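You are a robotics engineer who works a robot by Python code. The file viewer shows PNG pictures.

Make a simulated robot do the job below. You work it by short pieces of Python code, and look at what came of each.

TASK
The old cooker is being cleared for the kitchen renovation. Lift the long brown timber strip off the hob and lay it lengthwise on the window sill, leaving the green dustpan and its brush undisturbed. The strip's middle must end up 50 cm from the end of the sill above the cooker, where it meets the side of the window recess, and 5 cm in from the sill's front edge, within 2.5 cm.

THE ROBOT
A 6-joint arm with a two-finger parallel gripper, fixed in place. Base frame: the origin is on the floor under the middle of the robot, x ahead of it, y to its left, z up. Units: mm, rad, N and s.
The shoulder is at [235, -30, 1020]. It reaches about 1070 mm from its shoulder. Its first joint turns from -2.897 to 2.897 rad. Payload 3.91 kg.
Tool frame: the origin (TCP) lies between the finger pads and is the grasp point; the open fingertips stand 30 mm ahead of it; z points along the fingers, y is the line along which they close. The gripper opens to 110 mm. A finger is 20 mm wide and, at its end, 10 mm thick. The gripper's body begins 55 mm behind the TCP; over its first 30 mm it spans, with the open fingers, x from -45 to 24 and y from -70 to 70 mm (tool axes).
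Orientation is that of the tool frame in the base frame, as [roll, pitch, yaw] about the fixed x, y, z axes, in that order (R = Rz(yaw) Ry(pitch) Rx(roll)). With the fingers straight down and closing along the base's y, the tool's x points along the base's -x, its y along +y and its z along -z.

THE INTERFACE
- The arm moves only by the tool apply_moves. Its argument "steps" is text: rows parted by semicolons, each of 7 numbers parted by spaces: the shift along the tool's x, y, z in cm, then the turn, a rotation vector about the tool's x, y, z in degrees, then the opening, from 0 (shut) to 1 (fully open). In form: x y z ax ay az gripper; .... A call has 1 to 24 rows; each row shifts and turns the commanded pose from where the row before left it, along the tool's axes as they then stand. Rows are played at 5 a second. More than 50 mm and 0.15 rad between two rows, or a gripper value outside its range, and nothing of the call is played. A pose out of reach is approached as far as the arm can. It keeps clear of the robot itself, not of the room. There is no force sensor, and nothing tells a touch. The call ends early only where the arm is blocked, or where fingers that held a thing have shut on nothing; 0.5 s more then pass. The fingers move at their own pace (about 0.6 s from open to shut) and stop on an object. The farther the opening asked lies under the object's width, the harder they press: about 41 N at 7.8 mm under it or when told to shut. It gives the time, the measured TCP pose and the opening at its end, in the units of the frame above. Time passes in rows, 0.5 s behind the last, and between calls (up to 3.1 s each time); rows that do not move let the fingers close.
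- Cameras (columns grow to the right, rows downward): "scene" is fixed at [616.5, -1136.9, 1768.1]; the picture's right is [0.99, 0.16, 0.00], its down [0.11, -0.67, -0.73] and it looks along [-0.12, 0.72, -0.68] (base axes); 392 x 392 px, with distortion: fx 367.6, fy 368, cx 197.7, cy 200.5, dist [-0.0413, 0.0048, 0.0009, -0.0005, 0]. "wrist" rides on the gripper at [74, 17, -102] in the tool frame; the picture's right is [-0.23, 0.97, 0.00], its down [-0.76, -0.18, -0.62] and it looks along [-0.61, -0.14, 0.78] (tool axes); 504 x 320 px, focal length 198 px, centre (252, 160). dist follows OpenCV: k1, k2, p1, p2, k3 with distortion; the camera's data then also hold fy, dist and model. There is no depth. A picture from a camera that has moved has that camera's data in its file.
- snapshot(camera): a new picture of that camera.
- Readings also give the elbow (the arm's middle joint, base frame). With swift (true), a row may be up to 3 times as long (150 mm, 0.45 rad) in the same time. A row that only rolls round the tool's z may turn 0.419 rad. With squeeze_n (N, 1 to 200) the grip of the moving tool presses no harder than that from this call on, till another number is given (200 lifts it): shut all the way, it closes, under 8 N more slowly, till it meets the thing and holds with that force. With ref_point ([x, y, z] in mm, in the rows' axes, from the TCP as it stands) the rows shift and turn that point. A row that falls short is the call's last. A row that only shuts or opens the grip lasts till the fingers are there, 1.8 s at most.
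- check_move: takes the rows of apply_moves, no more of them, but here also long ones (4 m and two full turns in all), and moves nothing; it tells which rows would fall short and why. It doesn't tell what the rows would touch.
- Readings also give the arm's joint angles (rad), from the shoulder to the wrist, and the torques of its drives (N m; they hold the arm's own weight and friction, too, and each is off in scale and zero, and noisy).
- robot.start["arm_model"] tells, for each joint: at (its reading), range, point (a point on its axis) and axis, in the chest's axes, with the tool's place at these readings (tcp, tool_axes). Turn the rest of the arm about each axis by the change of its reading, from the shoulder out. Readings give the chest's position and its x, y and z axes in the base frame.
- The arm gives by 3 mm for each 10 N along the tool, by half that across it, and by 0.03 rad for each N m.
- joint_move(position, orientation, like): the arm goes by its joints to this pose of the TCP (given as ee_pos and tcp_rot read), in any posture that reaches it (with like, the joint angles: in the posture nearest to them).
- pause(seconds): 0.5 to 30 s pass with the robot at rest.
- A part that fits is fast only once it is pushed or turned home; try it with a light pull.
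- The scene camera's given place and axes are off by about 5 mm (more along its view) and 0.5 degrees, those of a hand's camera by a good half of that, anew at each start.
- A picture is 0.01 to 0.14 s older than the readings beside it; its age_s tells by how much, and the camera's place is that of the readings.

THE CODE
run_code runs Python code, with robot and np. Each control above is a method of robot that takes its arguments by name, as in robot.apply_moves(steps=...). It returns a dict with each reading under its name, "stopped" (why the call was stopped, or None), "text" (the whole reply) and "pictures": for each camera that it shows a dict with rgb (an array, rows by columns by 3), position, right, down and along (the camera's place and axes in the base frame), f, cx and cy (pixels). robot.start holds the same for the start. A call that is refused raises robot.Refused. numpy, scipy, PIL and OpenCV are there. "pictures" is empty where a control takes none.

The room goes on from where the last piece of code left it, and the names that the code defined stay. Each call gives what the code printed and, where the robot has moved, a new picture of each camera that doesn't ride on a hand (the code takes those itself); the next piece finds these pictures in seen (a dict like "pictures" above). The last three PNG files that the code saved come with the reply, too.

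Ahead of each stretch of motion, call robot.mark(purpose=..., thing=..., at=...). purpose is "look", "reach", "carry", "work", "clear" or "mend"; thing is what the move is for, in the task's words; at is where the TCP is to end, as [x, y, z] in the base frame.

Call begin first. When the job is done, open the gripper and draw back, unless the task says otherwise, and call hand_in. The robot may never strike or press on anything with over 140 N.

Request:
begin()

```text
The code runs in /workdir/runs/start0.
time: 0.0
ee_pos: [400.6, -382.2, 1361.5]
tcp_rot: [3.141, 0.0, 3.141]
finger_gap: 110.1
joint angles: [1.133, -0.157, 0.0, 1.555, 0.0, 1.744, -1.133]
joint torques: [-0.94, -12.37, -0.09, -11.75, -0.02, 0.06, -0.03]
elbow: [224.9, -4.7, 1453.3]
chest position: [235.4, 0.1, 1019.1]
chest axes: [[1.0, -0.0002, -0.0001], [0.0002, 1.0, 0.0], [0.0001, 0.0, 1.0]]
at 0 s; pictures: scene
```

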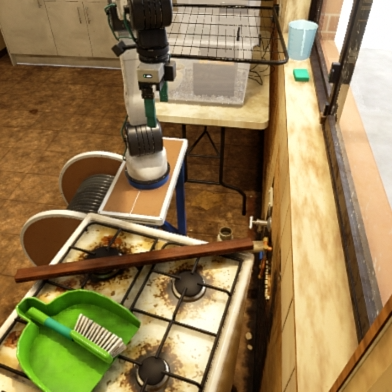

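```python
from PIL import Image
s=robot.start
for k,v in s.items():
    if k!='pictures': print(k,v)
for c,p in s['pictures'].items():
    print(c,{k:v for k,v in p.items() if k!='rgb'})
r=robot.snapshot(camera='wrist')
print(r['text'])
w0=r['pictures']['wrist']
print({k:v for k,v in w0.items() if k!='rgb'})
sc0=s['pictures']['scene']
Image.fromarray(sc0['rgb']).resize((1176,1176),Image.LANCZOS).save('sc0.png')
Image.fromarray(w0['rgb']).resize((1512,960),Image.LANCZOS).save('w0.png')
```

```text
stopped None
text time: 0.0
ee_pos: [400.6, -382.2, 1361.5]
tcp_rot: [3.141, 0.0, 3.141]
finger_gap: 110.1
joint angles: [1.133, -0.157, 0.0, 1.555, 0.0, 1.744, -1.133]
joint torques: [-0.94, -12.37, -0.09, -11.75, -0.02, 0.06, -0.03]
elbow: [224.9, -4.7, 1453.3]
chest position: [235.4, 0.1, 1019.1]
chest axes: [[1.0, -0.0002, -0.0001], [0.0002, 1.0, 0.0], [0.0001, 0.0, 1.0]]
time 0.0
ee_pos [400.6, -382.2, 1361.5]
tcp_rot [3.141, 0.0, 3.141]
finger_gap 110.1
joint angles [1.133, -0.157, 0.0, 1.555, 0.0, 1.744, -1.133]
joint torques [-0.94, -12.37, -0.09, -11.75, -0.02, 0.06, -0.03]
elbow [224.9, -4.7, 1453.3]
chest position [235.4, 0.1, 1019.1]
chest axes [[1.0, -0.0002, -0.0001], [0.0002, 1.0, 0.0], [0.0001, 0.0, 1.0]]
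arm_model {'at': [1.13254, -0.15743, 0.0, 1.55561, 0.00017, 1.74289, -1.1322], 'range': [[-2.86234, 2.86234], [-1.46608, 2.05949], [0.0, 0.0], [0.03491, 2.56563], [-2.86234, 2.86234], [-2.00713, 2.00713], [-3.00197, 3.00197]], 'point': [[-0.1, -30.0, -149.9], [-0.1, -30.0, 0.1], [-8.7, -11.6, 127.5], [-11.4, -5.9, 431.3], [43.1, -122.2, 495.7], [165.4, -383.0, 545.9], [165.4, -383.1, 475.9]], 'axis': [[0.0001, 0.0, -1.0], [0.9055, 0.4244, 0.0001], [0.0, 0.0, 0.0], [0.9055, 0.4244, 0.0001], [0.4181, -0.892, 0.1718], [0.9055, 0.4244, 0.0001], [0.0004, -0.0005, -1.0]], 'slides': [False, False, False, False, False, False, False], 'tcp': [165.5, -383.1, 340.9], 'tool_axes': [[-1.0, 0.0003, -0.0004], [0.0003, 1.0, -0.0005], [0.0004, -0.0005, -1.0]]}
scene {'position': array([  616.5, -1136.9,  1768.1]), 'right': array([0.9869, 0.1613, 0.    ]), 'down': array([ 0.1102, -0.6739, -0.7306]), 'along': array([-0.1179,  0.721 , -0.6828]), 'f': 367.6, 'cx': 197.7, 'cy': 200.5, 'fy': 368.0, 'dist': array([-0.0413,  0.0048,  0.0009, -0.0005,  0.    ]), 'model': 'radial', 'age_s': 0.031}
wrist {'position': array([ 325.3, -365.5, 1462.6]), 'right': array([2.284e-01, 9.735e-01, 9.000e-04]), 'down': array([ 0.761 , -0.1791,  0.6236]), 'along': array([ 0.6072, -0.1418, -0.7818]), 'f': 198.5, 'cx': 252.0, 'cy': 160.0, 'age_s': 0.023}
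taken
{'position': array([ 325.3, -365.5, 1462.6]), 'right': array([2.284e-01, 9.735e-01, 9.000e-04]), 'down': array([ 0.761 , -0.1791,  0.6236]), 'along': array([ 0.6072, -0.1418, -0.7818]), 'f': 198.5, 'cx': 252.0, 'cy': 160.0, 'age_s': 0.023}
at 0 s; pictures: sc0.png, w0.png
```

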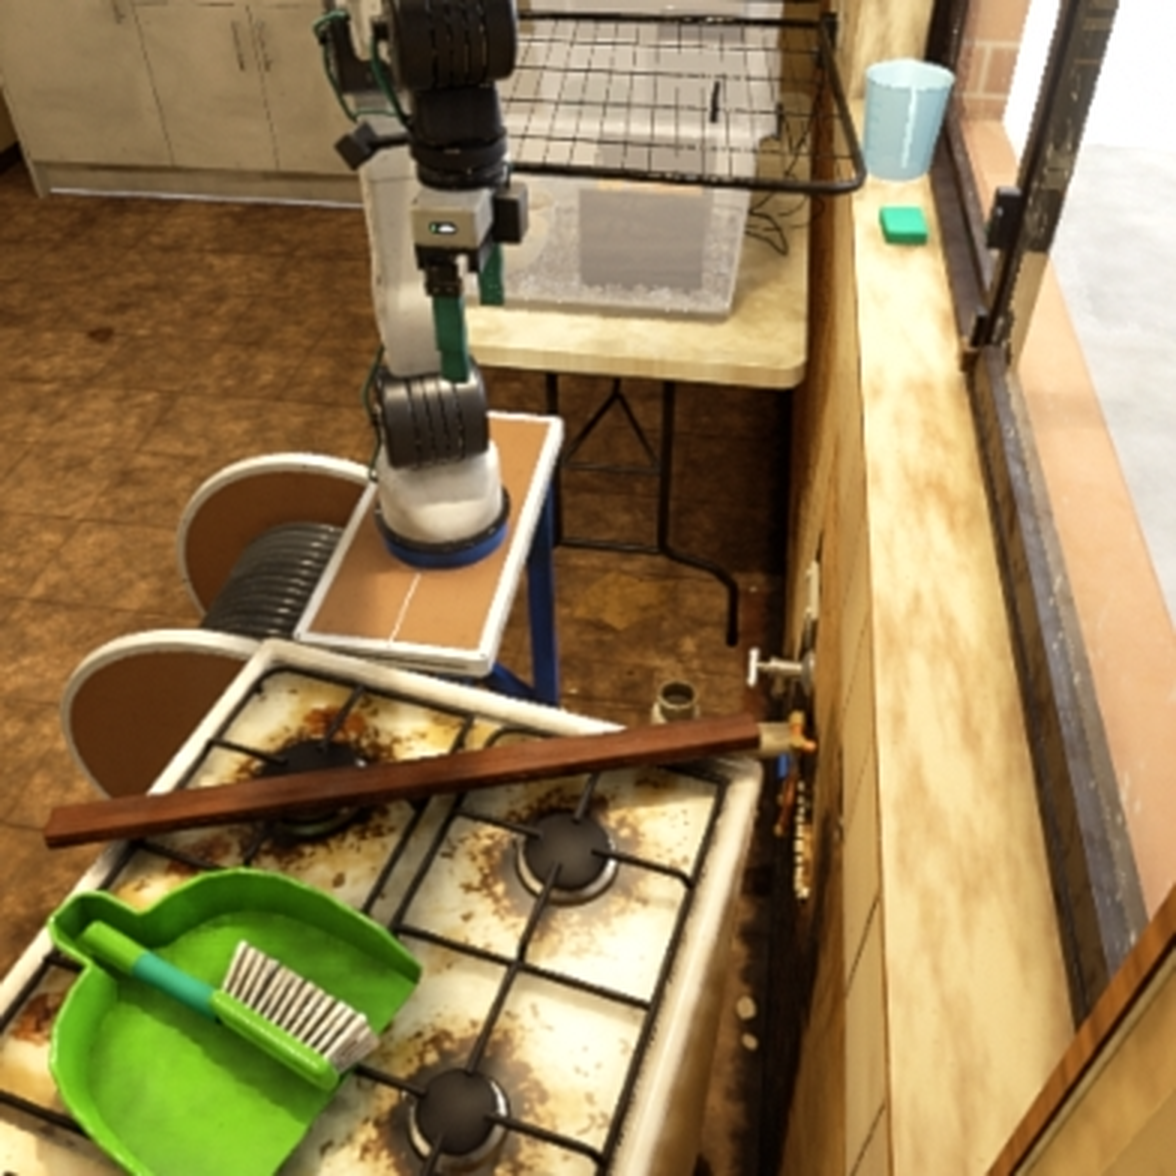

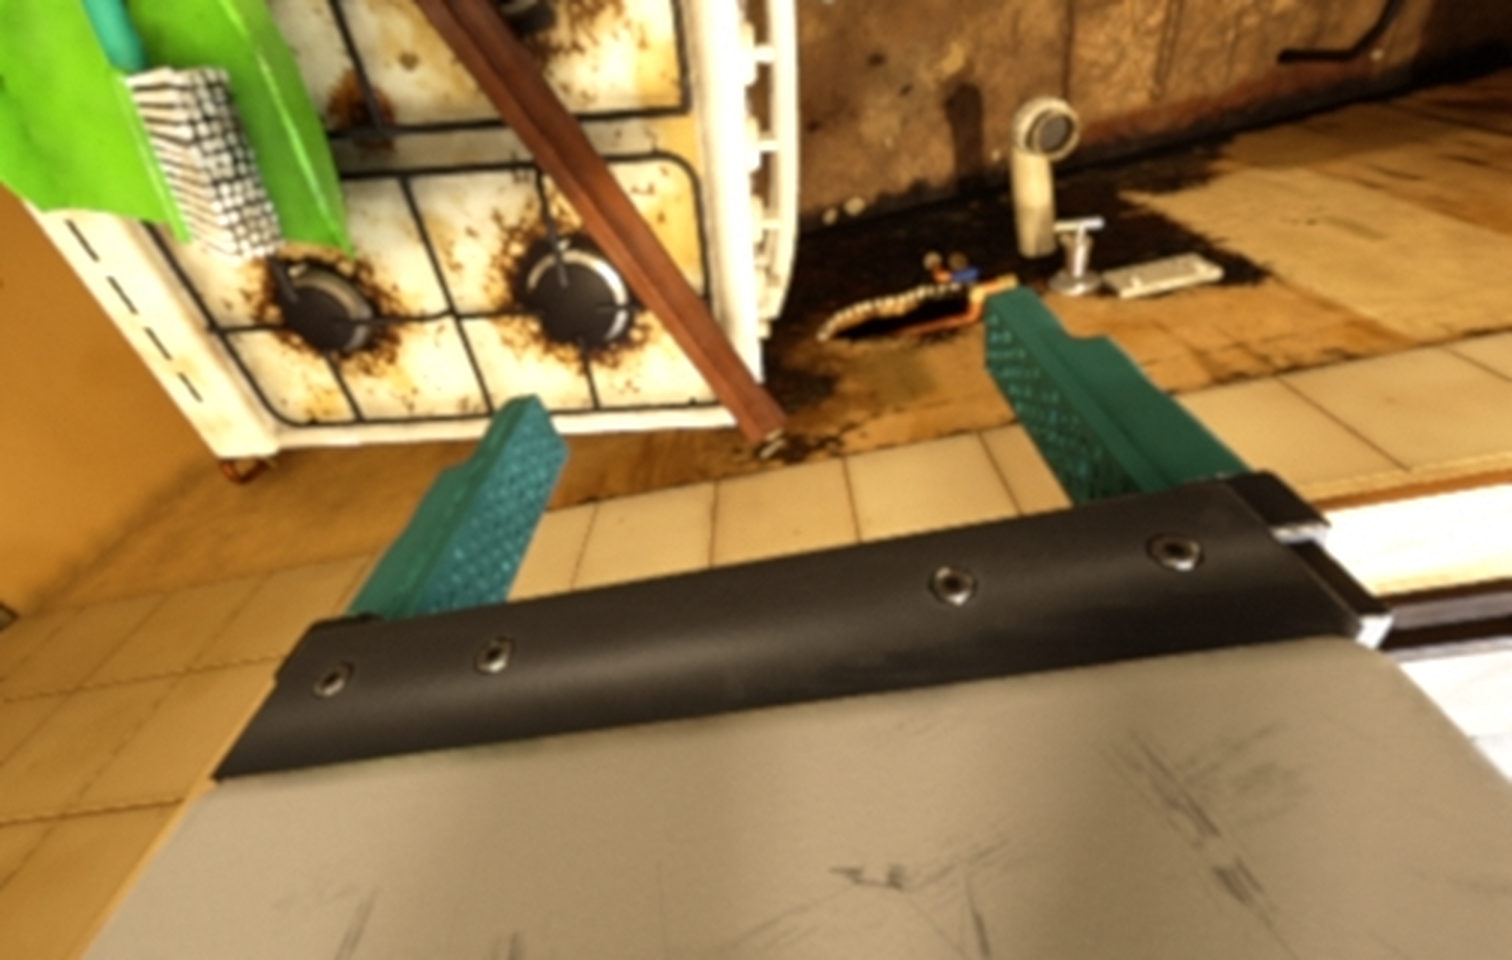

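```python
import cv2
from scipy.spatial.transform import Rotation as Rot
from PIL import ImageDraw
def ray(p,u,v):
    fx=p['f']; fy=p.get('fy',fx)
    if 'dist' in p:
        K=np.array([[fx,0,p['cx']],[0,fy,p['cy']],[0,0,1.]])
        x,y=cv2.undistortPoints(np.array([[[u,v]]],float),K,np.array(p['dist'],float))[0,0]
    else: x=(u-p['cx'])/fx; y=(v-p['cy'])/fy
    d=np.array(p['right'])*x+np.array(p['down'])*y+np.array(p['along'])
    return np.array(p['position'],float),d/np.linalg.norm(d)
def proj(p,X):
    X=np.atleast_2d(np.array(X,float))-np.array(p['position'])
    c=np.stack([X@p['right'],X@p['down'],X@p['along']],1)
    fx=p['f']; fy=p.get('fy',fx)
    K=np.array([[fx,0,p['cx']],[0,fy,p['cy']],[0,0,1.]])
    uv,_=cv2.projectPoints(c,np.zeros(3),np.zeros(3),K,np.array(p.get('dist',np.zeros(5)),float))
    return uv[:,0].squeeze()
def tri(*obs):
    A=np.zeros((3,3));b=np.zeros(3);rs=[]
    for p,u,v in obs:
        o,d=ray(p,u,v);M=np.eye(3)-np.outer(d,d);A+=M;b+=M@o;rs.append((o,M))
    X=np.linalg.solve(A,b)
    return X.round(1),[round(float(np.linalg.norm(M@(X-o))),1) for o,M in rs]
def onz(p,u,v,z):
    o,d=ray(p,u,v);return o+d*(z-o[2])/d[2]
def crop(p,x0,y0,x1,y1,s,name,pts=None,grid=10):
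    im=Image.fromarray(p['rgb'][y0:y1,x0:x1]).resize(((x1-x0)*s,(y1-y0)*s),Image.BICUBIC)
    d=ImageDraw.Draw(im)
    for x in range((x0//grid+1)*grid,x1,grid):
        X=(x-x0+.5)*s; d.line([(X,0),(X,8)],fill=(0,255,255)); d.text((X+2,8),str(x),fill=(0,255,255))
        for y in range((y0//grid+1)*grid,y1,grid):
            Y=(y-y0+.5)*s; d.ellipse([X-1,Y-1,X+1,Y+1],fill=(0,255,255))
    for y in range((y0//grid+1)*grid,y1,grid):
        Y=(y-y0+.5)*s; d.line([(0,Y),(8,Y)],fill=(0,255,255)); d.text((10,Y-5),str(y),fill=(0,255,255))
    if pts is not None:
        for u,v in np.atleast_2d(pts):
            X=(u-x0+.5)*s;Y=(v-y0+.5)*s; d.ellipse([X-3,Y-3,X+3,Y+3],outline=(255,0,255))
    im.save(name)
crop(sc0,160,210,290,320,10,'a.png')
crop(sc0,0,230,130,320,10,'b.png')
crop(w0,130,0,290,170,7,'c.png')
print('burner1',tri((sc0,566/3-.33,850/3-.33),(w0,577/3-.33,305/3-.33)))
print('burner2',tri((sc0,458/3-.33,1108/3-.33),(w0,322/3-.33,315/3-.33)))
print('tap',tri((sc0,752/3-.33,665/3-.33),(w0,1080/3-.33,224/3-.33)))
print('pipe',tri((sc0,677/3-.33,692/3-.33),(w0,1052/3-.33,130/3-.33)))
```

```text
burner1 (array([ 498.8, -576.8,  929.1]), [0.6, 0.6])
burner2 (array([ 456.6, -815.6,  925.1]), [3.2, 3.2])
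tap (array([665.6,  26.2, 574.9]), [0.0, 0.0])
pipe (array([553.9,   5.3, 514.7]), [4.9, 4.9])
at 0 s; pictures: a.png, b.png, c.png
```

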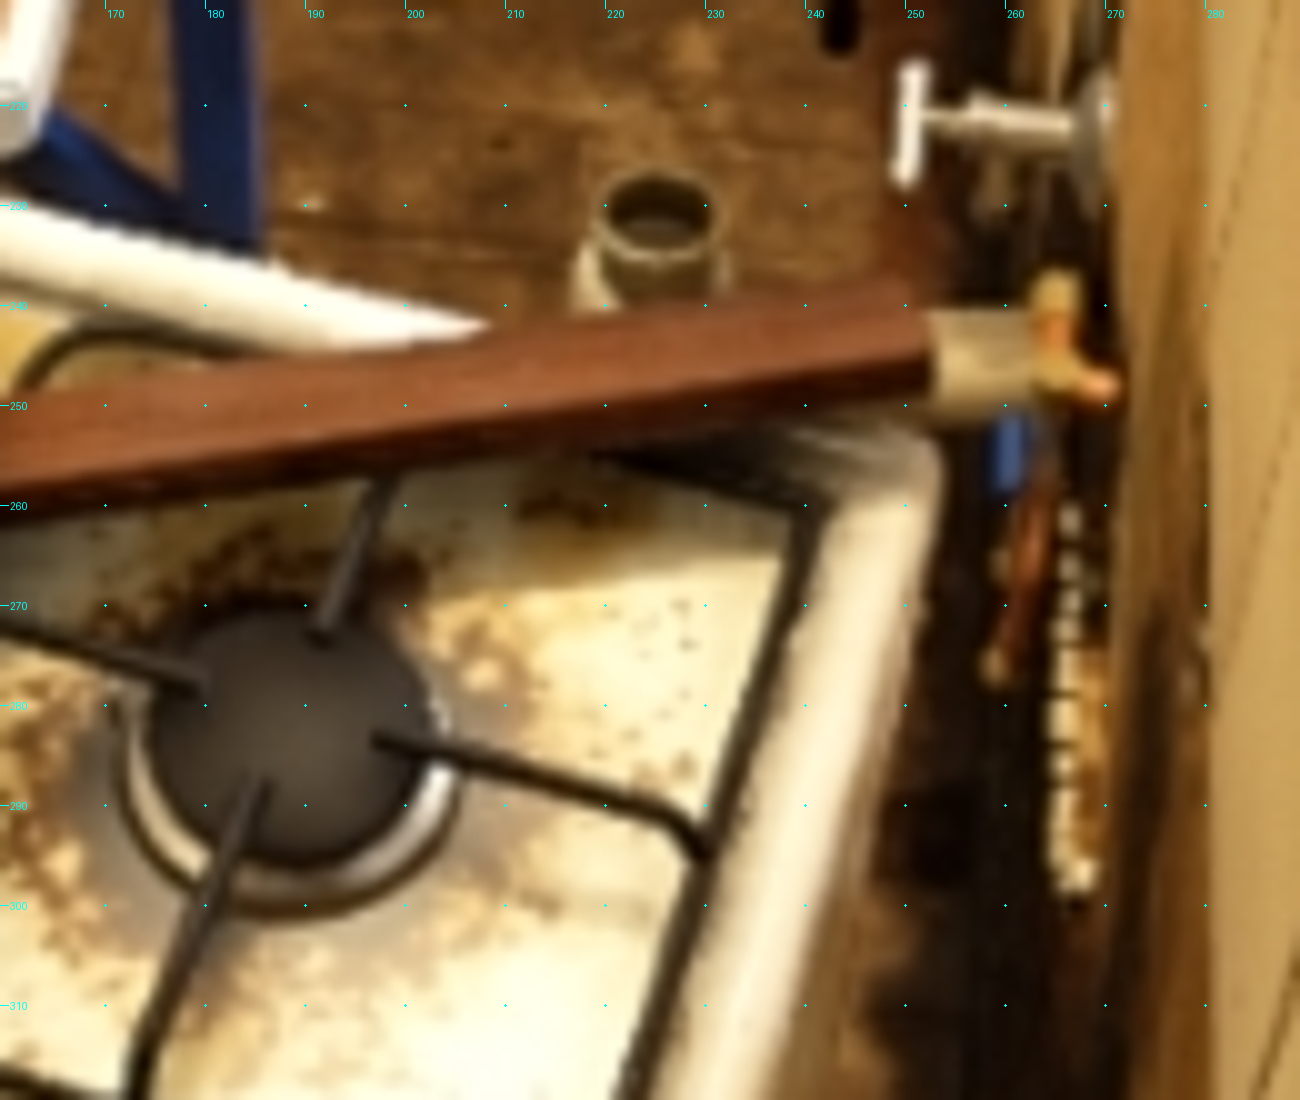

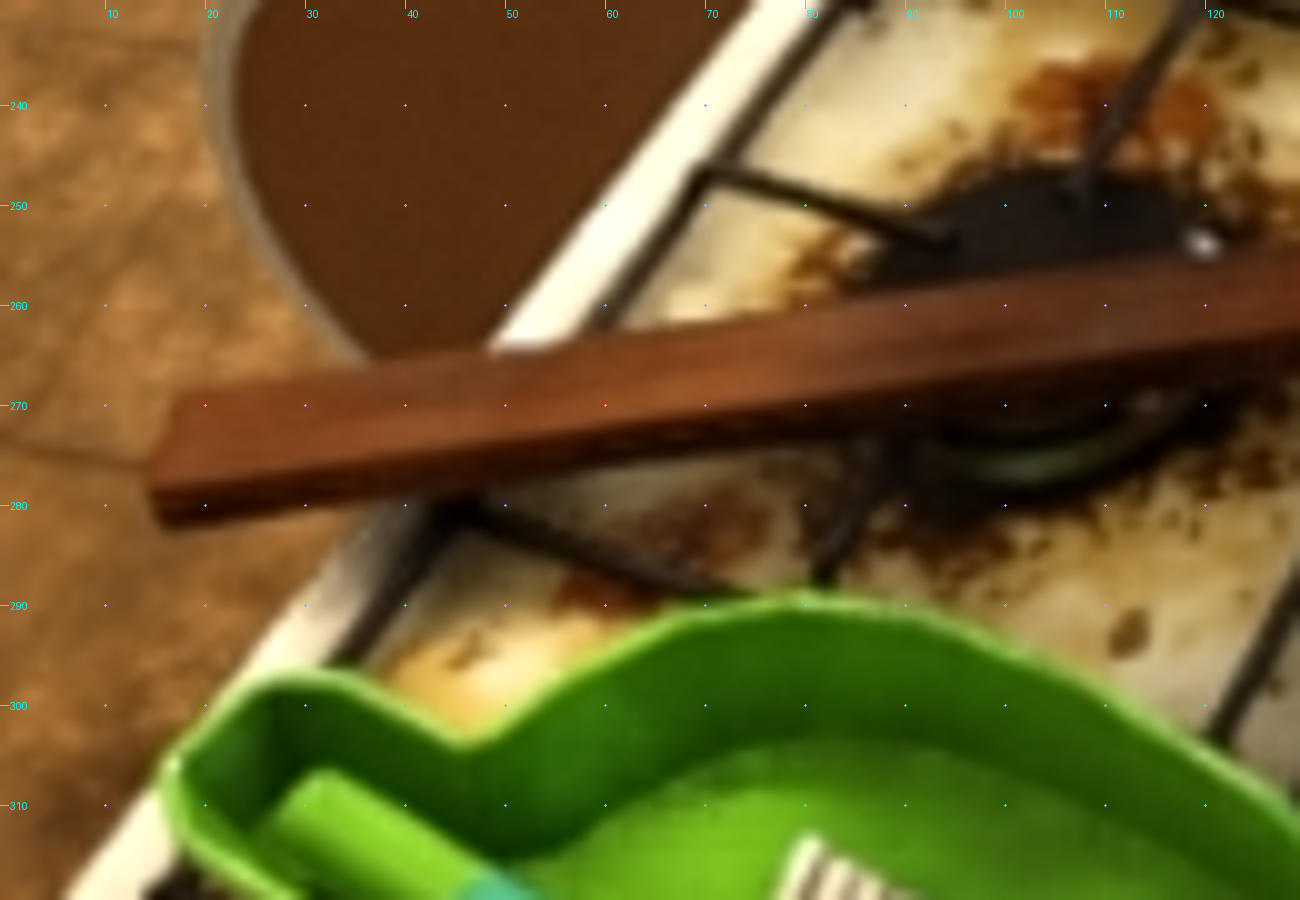

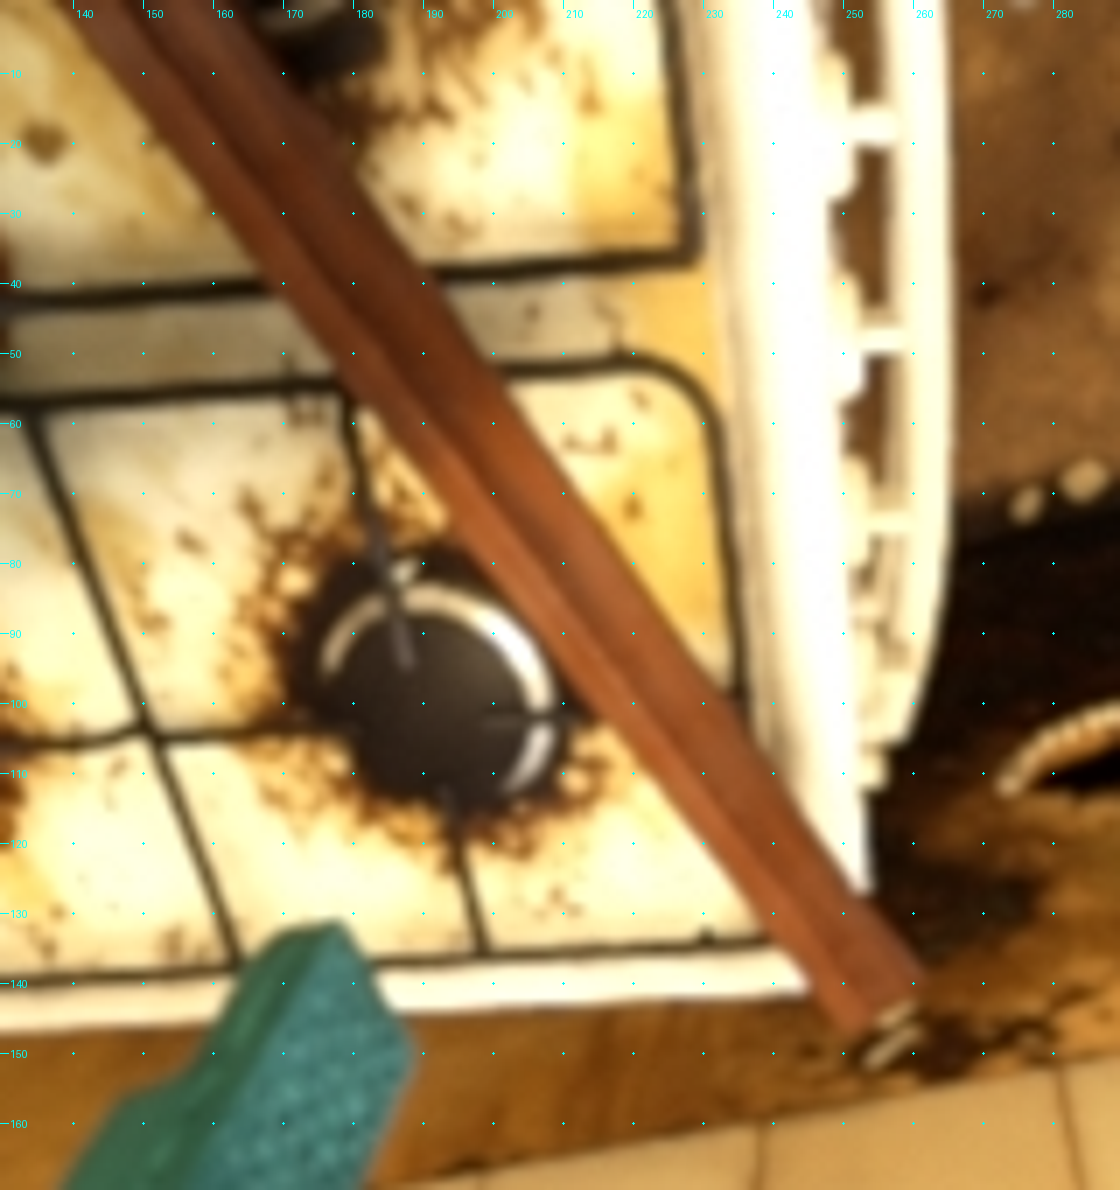

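```python
A=tri((sc0,252,243.8),(w0,250.5,147.5));B=tri((sc0,250.5,237),(w0,262,140))
print(A,B)
for z in (945,955,965):
    c=[onz(sc0,u,v,z) for u,v in [(252,243.8),(250.5,237),(17,269.3),(14.3,278.3)]]
    print(z,np.round(c),np.mean(c,0).round(1),np.linalg.norm(c[0]-c[3]),np.linalg.norm(c[2]-c[3]))
    print('  w',[onz(w0,u,v,z).round(0) for u,v in [(250.5,147.5),(262,140),(139,0),(161.5,0),(177,52),(200,51)]])
crop(sc0,250,0,392,200,7,'a.png')
crop(sc0,250,192,392,392,7,'b.png')
crop(w0,360,90,504,260,7,'c.png')
```

```text
(array([ 658.9, -447.8,  971.8]), [0.2, 0.2]) (array([ 652.7, -409.6,  955.3]), [1.8, 1.8])
945 [[ 660. -424.  945.]
 [ 655. -399.  945.]
 [  28. -622.  945.]
 [  35. -650.  945.]] [ 344.5 -523.8  945. ] 664.5974671244345 29.86681547306049
  w [array([ 677., -452.,  945.]), array([ 657., -411.,  945.]), array([ 270., -588.,  945.]), array([ 281., -543.,  945.]), array([ 375., -556.,  945.]), array([ 385., -503.,  945.])]
955 [[ 660. -433.  955.]
 [ 654. -408.  955.]
 [  35. -628.  955.]
 [  43. -656.  955.]] [ 347.8 -531.3  955. ] 656.5231448413044 29.503957795098344
  w [array([ 670., -451.,  955.]), array([ 651., -410.,  955.]), array([ 271., -583.,  955.]), array([ 282., -540.,  955.]), array([ 374., -552.,  955.]), array([ 384., -500.,  955.])]
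965 [[ 659. -442.  965.]
 [ 654. -417.  965.]
 [  42. -634.  965.]
 [  50. -662.  965.]] [ 351.1 -538.7  965. ] 648.4488225581742 29.141100117136315
  w [array([ 663., -449.,  965.]), array([ 645., -410.,  965.]), array([ 273., -579.,  965.]), array([ 283., -536.,  965.]), array([ 373., -548.,  965.]), array([ 383., -498.,  965.])]
at 0 s; pictures: a.png, b.png, c.png
```

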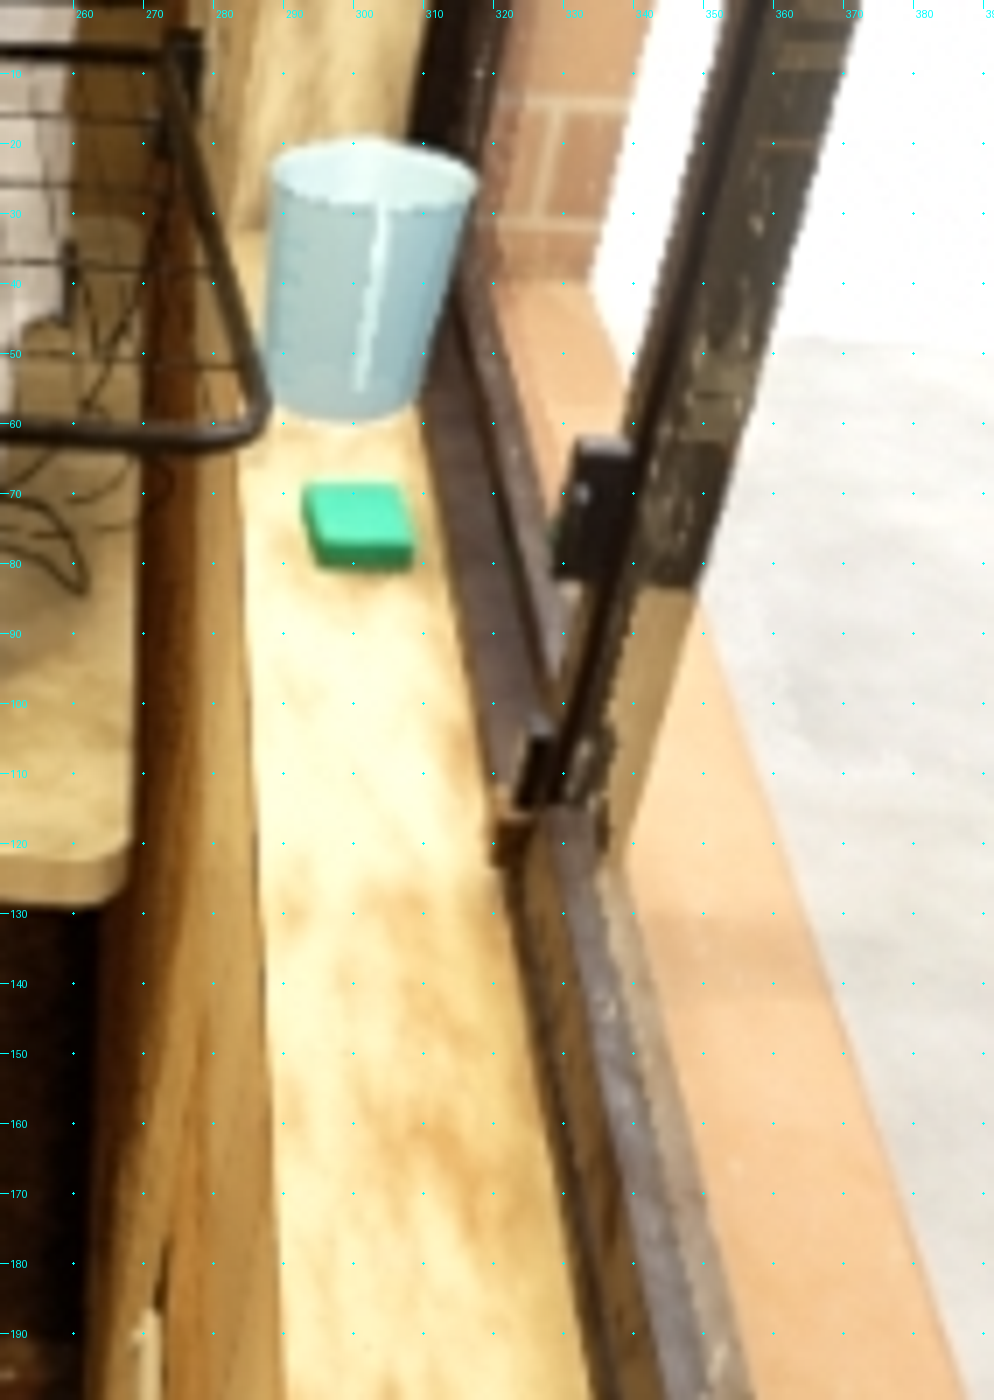

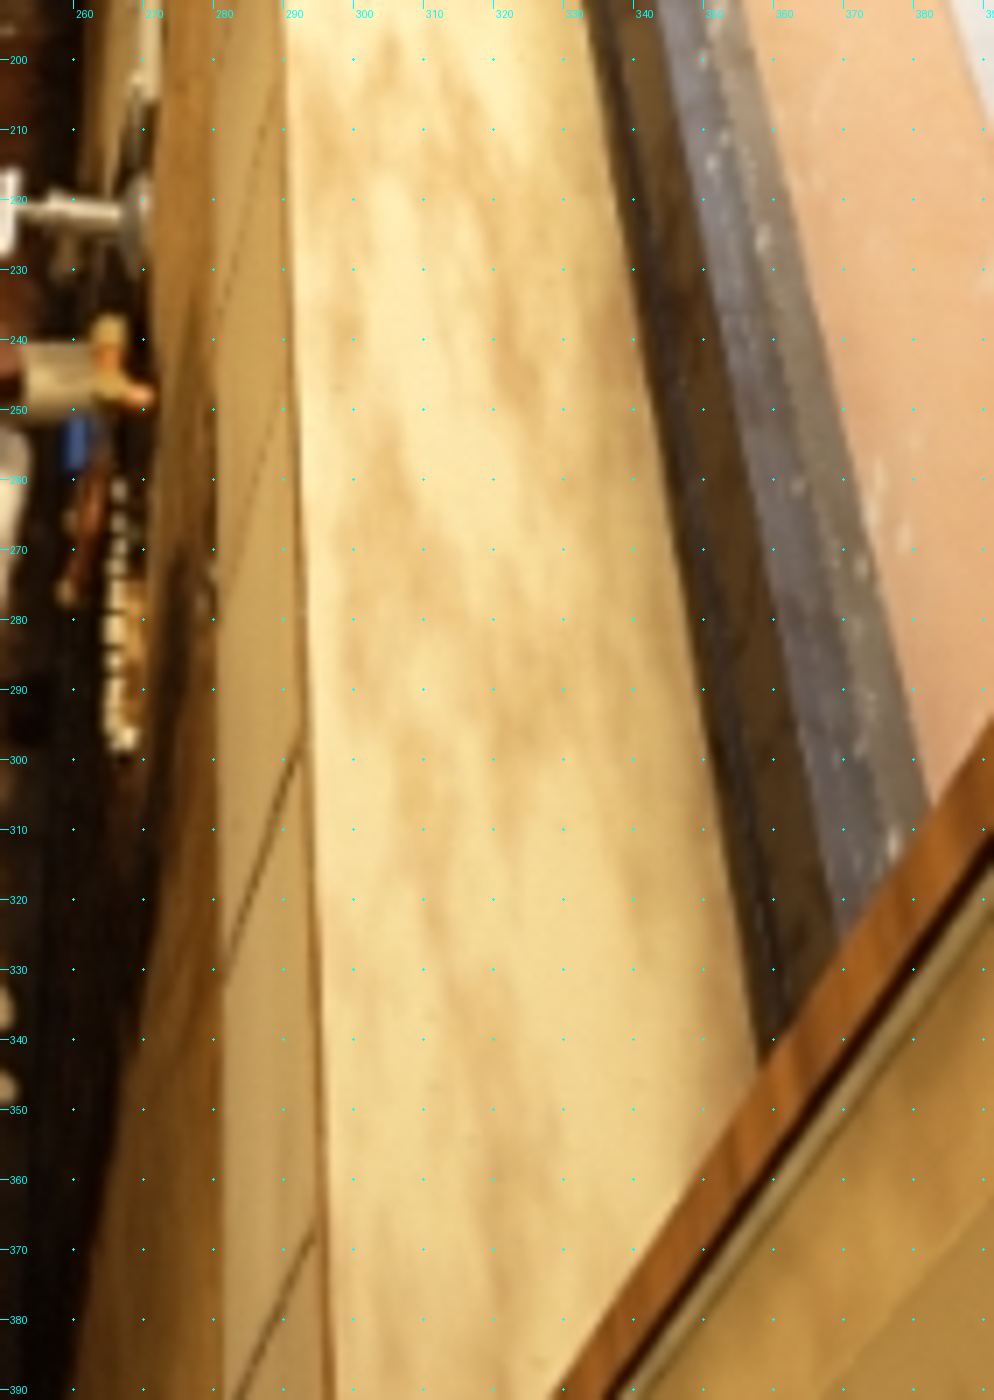

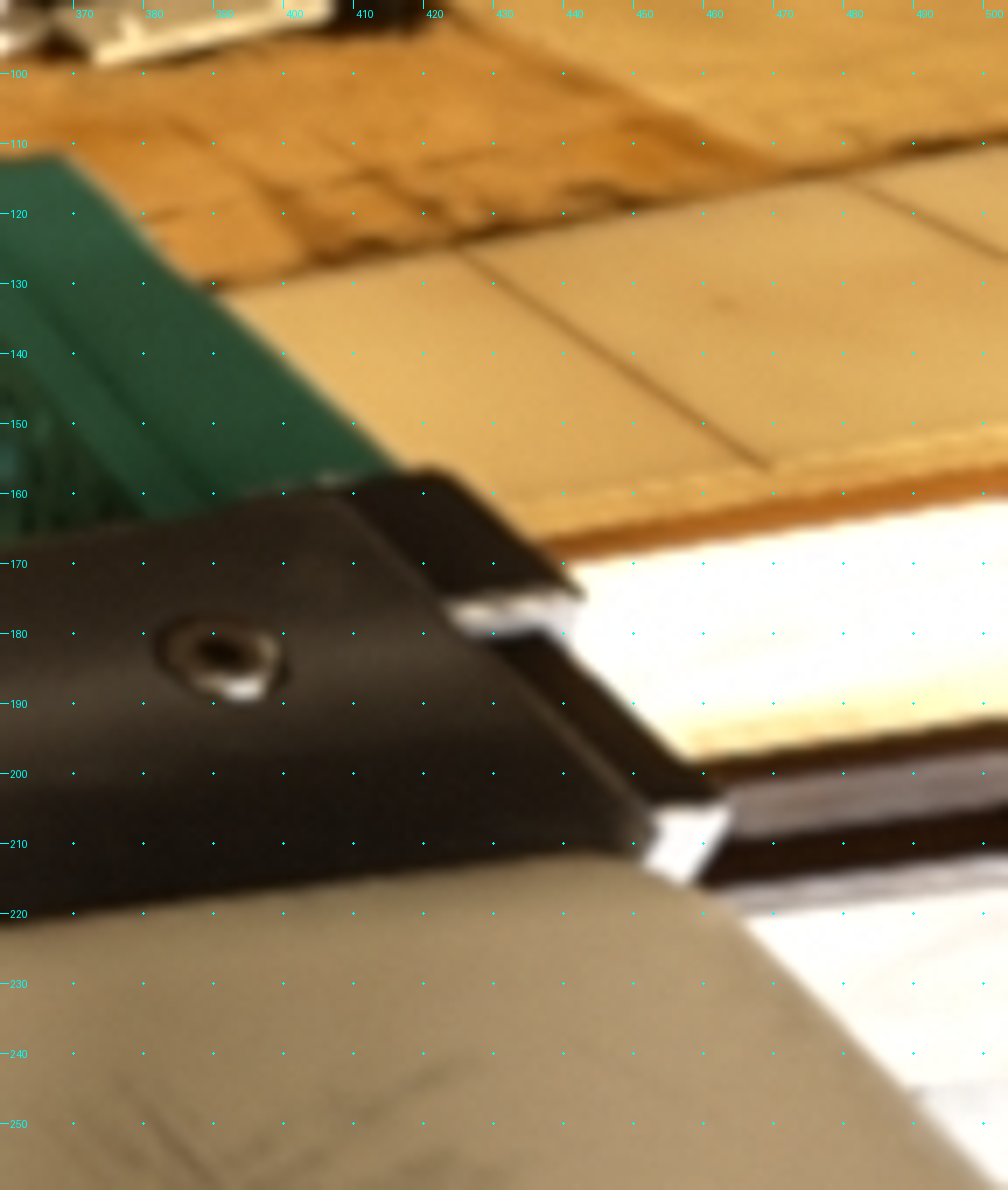

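```python
def plane(p,pts):
    D=np.array([ray(p,u,v)[1] for u,v in pts]); n=np.linalg.svd(D)[2][-1]
    return n,n@np.array(p['position'])
def line2(P1,P2,ys,ax=1):
    out=[]
    for y in ys:
        e=np.zeros(3);e[ax]=1
        out.append(np.linalg.solve(np.array([P1[0],P2[0],e]),[P1[1],P2[1],y]))
    return np.round(out,1)
Pf_s=plane(sc0,[(283.7,70),(290.3,192),(293.5,290),(297.5,390)])
Pf_w=plane(w0,[(441,170),(503,161)])
print(line2(Pf_s,Pf_w,[-800,-400,0,100,200,400]))
Pb_s=plane(sc0,[(322,130),(333.3,192),(357.5,342)])
Pb_w=plane(w0,[(457,198.5),(503,192)])
print(line2(Pb_s,Pb_w,[-800,-400,0,100,200,400]))
# lower tile edge
Pt_s=plane(sc0,[(280,200),(280.8,280),(281.5,390)])
Pt_w=plane(w0,[(190,168),(238,160),(282,152),(425,125),(503,110)])
print(line2(Pt_s,Pt_w,[-800,-400,0,100,200,400]))
for P in (Pf_s,Pb_s,Pt_s,Pf_w,Pb_w,Pt_w):
    d=np.cross(P[0],[0,0,1]);d/=np.linalg.norm(d)*np.sign(d[1]);print(d, np.degrees(np.arctan2(d[0],d[1])))
for z in (1080,1100,1120,1150):
    print(z,[onz(sc0,u,v,z).round(0) for u,v in [(283,33),(283.7,70),(290.3,192),(297.5,390),(322,130),(357.5,342),(301,81)]])
# vertical edge of recess
Pv=plane(sc0,[(328.5,391),(357.5,345),(391,294)]);print(Pv)
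for x in (740,750,760,770,780):
  print(x,[ (lambda o,d:(o+d*(x-o[0])/d[0]).round(0))(*ray(sc0,u,v)) for u,v in [(328.5,391),(357.5,345),(391,294)]])
```

```text
[[ 752.5 -800.  1079.9]
 [ 746.7 -400.  1090.7]
 [ 741.     0.  1101.4]
 [ 739.6  100.  1104.1]
 [ 738.1  200.  1106.8]
 [ 735.3  400.  1112.2]]
[[ 860.9 -800.  1112.4]
 [ 858.7 -400.  1110.9]
 [ 856.5    0.  1109.4]
 [ 855.9  100.  1109. ]
 [ 855.4  200.  1108.6]
 [ 854.2  400.  1107.8]]
[[ 754.2 -800.   893.4]
 [ 750.1 -400.   899.1]
 [ 746.     0.   904.7]
 [ 745.   100.   906.1]
 [ 744.   200.   907.5]
 [ 741.9  400.   910.3]]
[-0.00886793  0.99996068 -0.        ] -0.5081013635051774
[-0.0069983   0.99997551 -0.        ] -0.40097632859302057
[-0.00791776  0.99996865 -0.        ] -0.4536591722397385
[ 0.01625543  0.99986787 -0.        ] 0.9314082690994534
[-0.01131666  0.99993596 -0.        ] -0.6484109828139507
[ 4.40313970e-04  9.99999903e-01 -0.00000000e+00] 0.02522813295552657
1080 [array([ 742.,  989., 1080.]), array([ 740.,  496., 1080.]), array([ 750., -333., 1080.]), array([ 753., -869., 1080.]), array([ 867.,   14., 1080.]), array([ 873., -760., 1080.]), array([ 812.,  396., 1080.])]
1100 [array([ 738.,  927., 1100.]), array([ 736.,  449., 1100.]), array([ 746., -357., 1100.]), array([ 749., -877., 1100.]), array([ 859.,  -20., 1100.]), array([ 865., -771., 1100.]), array([ 806.,  351., 1100.])]
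1120 [array([ 735.,  866., 1120.]), array([ 733.,  401., 1120.]), array([ 742., -380., 1120.]), array([ 745., -885., 1120.]), array([ 852.,  -53., 1120.]), array([ 858., -782., 1120.]), array([ 800.,  307., 1120.])]
1150 [array([ 729.,  773., 1150.]), array([ 727.,  330., 1150.]), array([ 736., -415., 1150.]), array([ 739., -896., 1150.]), array([ 841., -103., 1150.]), array([ 847., -798., 1150.]), array([ 792.,  240., 1150.])]
(array([ 0.82721595, -0.56185619,  0.0056039 ]), np.float64(1158.6611943313526))
740 [array([ 740., -960., 1324.]), array([ 740., -958., 1435.]), array([ 740., -958., 1522.])]
750 [array([ 750., -946., 1288.]), array([ 750., -943., 1408.]), array([ 750., -943., 1502.])]
760 [array([ 760., -931., 1252.]), array([ 760., -929., 1381.]), array([ 760., -929., 1482.])]
770 [array([ 770., -917., 1217.]), array([ 770., -914., 1354.]), array([ 770., -914., 1462.])]
780 [array([ 780., -903., 1181.]), array([ 780., -900., 1327.]), array([ 780., -900., 1442.])]
at 0 s; pictures: none, as the robot has not moved
```

```python
def Rof(r): return Rot.from_euler('xyz',r['tcp_rot'])
R0=Rot.from_euler('xyz',[np.pi,0,np.pi]); P0=np.array(s['ee_pos'])
Rm=Rof(s)
camT={k:Rm.inv().apply(w0[k]) for k in('right','down','along')}; camP=Rm.inv().apply(w0['position']-P0)
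print(camT,camP)
def wcam(P,R):
    d={k:R.apply(v) for k,v in camT.items()}; d.update(position=np.array(P)+R.apply(camP),f=198.5,cx=252.,cy=160.); return d
def Ryaw(deg): return Rot.from_euler('z',deg,degrees=True)*R0
for P,a in [((385,-430,1300),10),((385,-430,1300),20),((370,-480,1240),20),((360,-510,1180),20),((350,-535,1100),20),((350,-535,1040),20)]:
    c=wcam(P,Ryaw(a)); print(P,a,proj(c,[(748,-945,1100),(860,-945,1100),(748,-800,1100),(748,-945,1300),(745,0,1100),(350,-535,960)]).round(0).tolist())
crop(w0,0,140,170,320,6,'a.png')
```

```text
{'right': array([-2.27823012e-01,  9.73635554e-01, -3.22971485e-04]), 'down': array([-0.76110601, -0.17827935, -0.62370577]), 'along': array([-0.60728393, -0.14190343,  0.78171604])} [  75.30988409   16.7152846  -101.09011138]
(385, -430, 1300) 10 [[66.0, 227.0], [90.0, 248.0], [120.0, 225.0], [-12.0, 322.0], [433.0, 214.0], [196.0, 34.0]]
(385, -430, 1300) 20 [[18.0, 205.0], [43.0, 231.0], [83.0, 210.0], [-98.0, 306.0], [394.0, 231.0], [198.0, 23.0]]
(370, -480, 1240) 20 [[22.0, 233.0], [48.0, 257.0], [91.0, 237.0], [-107.0, 362.0], [422.0, 257.0], [221.0, 41.0]]
(360, -510, 1180) 20 [[14.0, 264.0], [43.0, 285.0], [90.0, 268.0], [-141.0, 434.0], [449.0, 285.0], [236.0, 58.0]]
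(350, -535, 1100) 20 [[-10.0, 315.0], [27.0, 331.0], [78.0, 318.0], [-230.0, 578.0], [486.0, 331.0], [253.0, 84.0]]
(350, -535, 1040) 20 [[-52.0, 365.0], [-2.0, 373.0], [52.0, 366.0], [-392.0, 771.0], [516.0, 373.0], [253.0, 105.0]]
at 0 s; pictures: a.png
```

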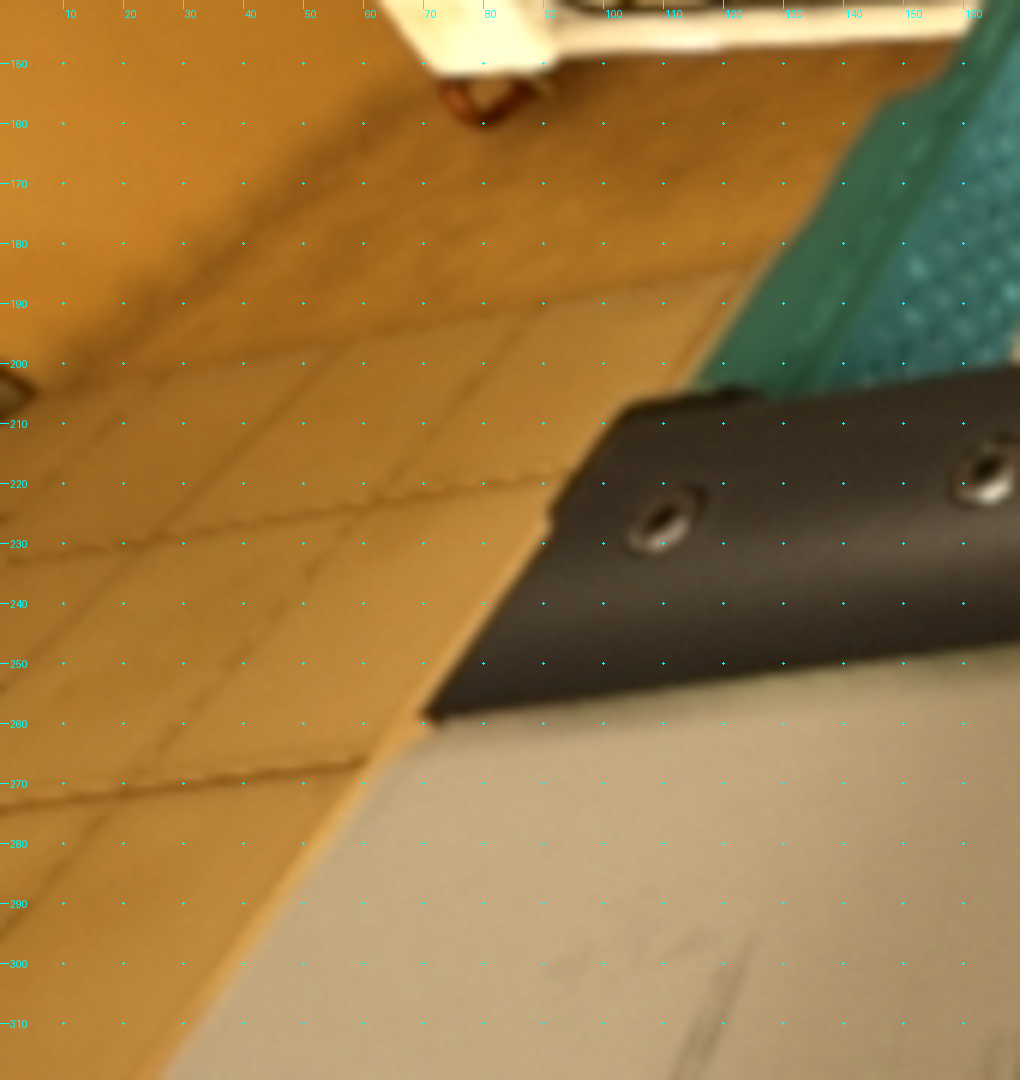

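```python
from scipy.spatial.transform import Slerp
cmd={'P':P0.copy(),'R':R0,'g':1.0}
def rows_from(poses,start=None):
    P,R=(cmd['P'],cmd['R']) if start is None else start
    out=[]
    for Q,S,g in poses:
        d=R.inv().apply(np.array(Q)-P)/10; a=(R.inv()*S).as_rotvec(degrees=True)
        out.append(' '.join('%.4f'%x for x in [*d,*a,g])); P,R=np.array(Q,float),S
    return '; '.join(out)
def seg(Q,S,g,n=None,ease=True,step=38,astep=.11):
    P,R,g0=cmd['P'],cmd['R'],cmd['g']; Q=np.array(Q,float)
    if n is None: n=max(2,int(np.ceil(1.25*max(np.linalg.norm(Q-P)/step,(R.inv()*S).magnitude()/astep))))
    t=np.arange(1,n+1)/n
    if ease: t=.5*t+.5*(3*t**2-2*t**3)
    sl=Slerp([0,1],Rot.concatenate([R,S]))
    return [(P+(Q-P)*x,sl(min(1,x)),g0+(g-g0)*x) for x in t]
def play(poses,**kw):
    r=robot.apply_moves(steps=rows_from(poses),**kw)
    cmd['P'],cmd['R'],cmd['g']=np.array(poses[-1][0],float),poses[-1][1],poses[-1][2]
    print(r['text']); print('stopped',r['stopped'],'cmd',cmd['P'].round(1),list(r['pictures']))
    return r
def wsnap(name=None):
    p=robot.snapshot(camera='wrist')['pictures']['wrist']
    if name: Image.fromarray(p['rgb']).resize((1512,960),Image.LANCZOS).save(name)
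    return p
print(proj(wcam((374,-464,1230),Ryaw(14)),[(748,-945,1100),(860,-945,1100)]))
robot.mark(purpose='reach',thing='long brown timber strip',at=[350,-535,980])
r=play(seg((374,-464,1230),Ryaw(15),0.85))
w1=wsnap('w1.png')
```

```text
[[ 41.3536957  248.12990606]
 [ 68.63899675 269.4092193 ]]
time: 1.7
ee_pos: [373.3, -465.9, 1228.3]
tcp_rot: [-3.137, 0.006, -2.878]
finger_gap: 93.2
joint angles: [1.265, -0.04, 0.0, 1.749, 0.005, 1.429, -1.529]
joint torques: [-1.33, -17.76, -0.16, -12.24, -0.1, -0.05, 0.0]
elbow: [241.9, -52.6, 1452.2]
joints allow a turn about the tool's z of: [4.538, -1.396]
chest position: [235.4, 0.1, 1019.1]
chest axes: [[1.0, 0.0, -0.0001], [0.0, 1.0, 0.0001], [0.0001, -0.0001, 1.0]]
stopped None cmd [ 374. -464. 1230.] []
at 2 s; pictures: scene, w1.png
```

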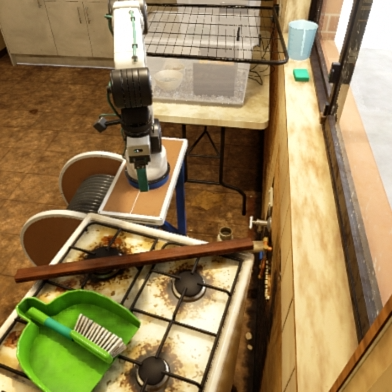

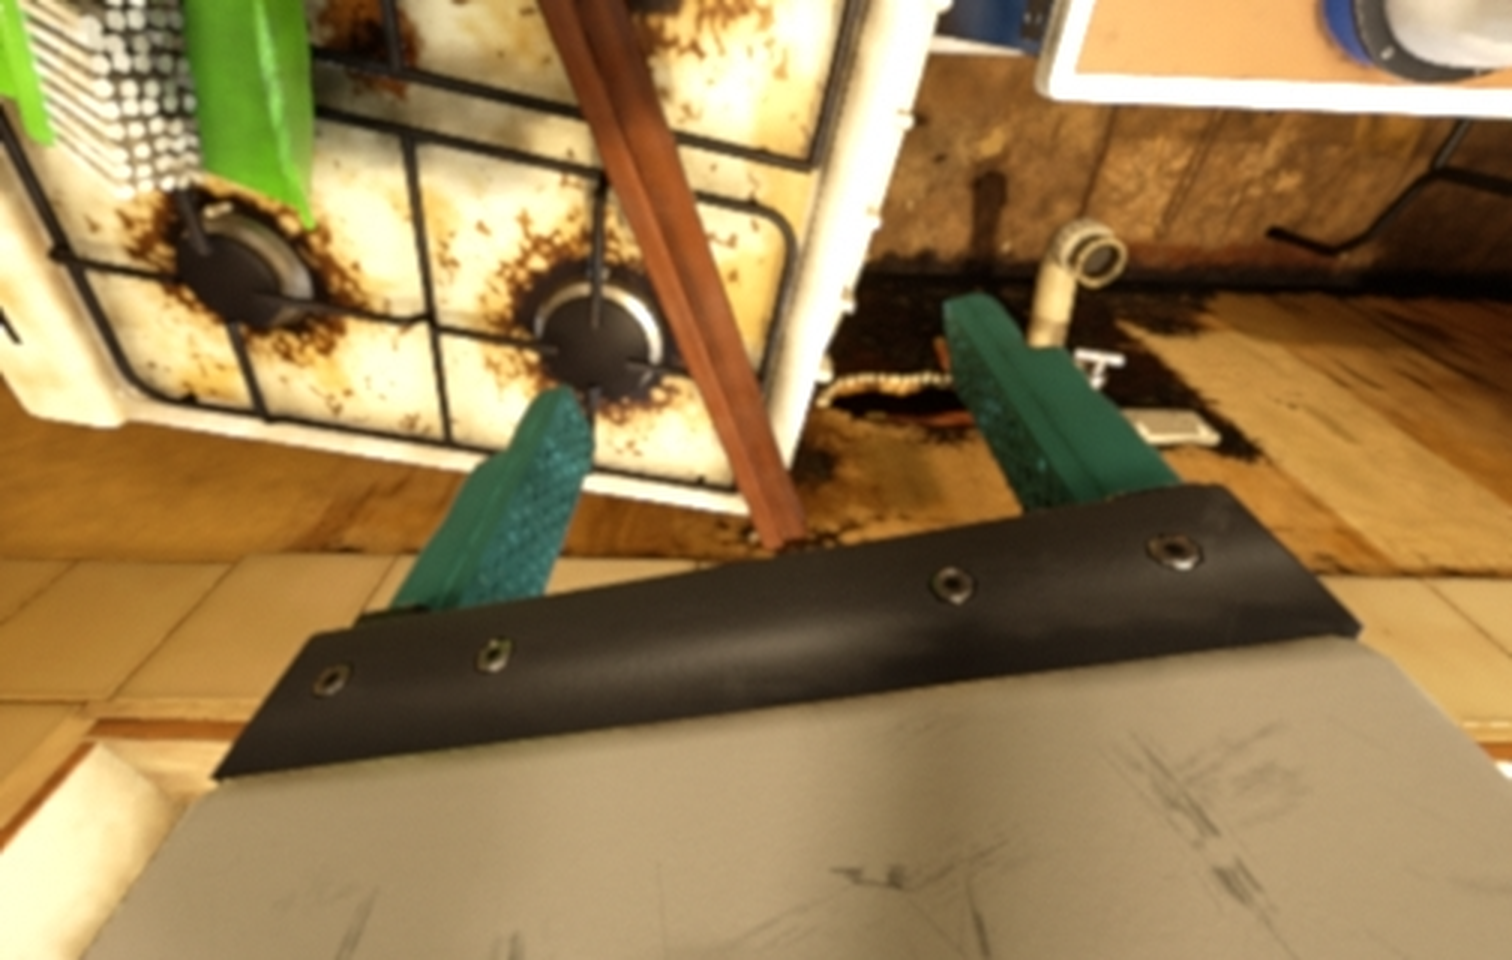

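```python
sc1=seen['scene']
w1b=wsnap()
print(w1['position'],w1b['position'],w1['along'],w1b['along'],np.abs(w1['rgb'].astype(float)-w1b['rgb']).mean())
crop(w1b,0,215,90,300,13,'a.png')
crop(w1b,160,0,300,195,6,'b.png')
crop(w1b,430,180,504,280,10,'c.png')
```

```text
[ 296.3 -466.1 1329.8] [ 296.3 -466.1 1329.8] [ 0.6277  0.0185 -0.7783] [ 0.6277  0.0185 -0.7783] 4.864717675264551
at 2 s; pictures: a.png, b.png, c.png
```

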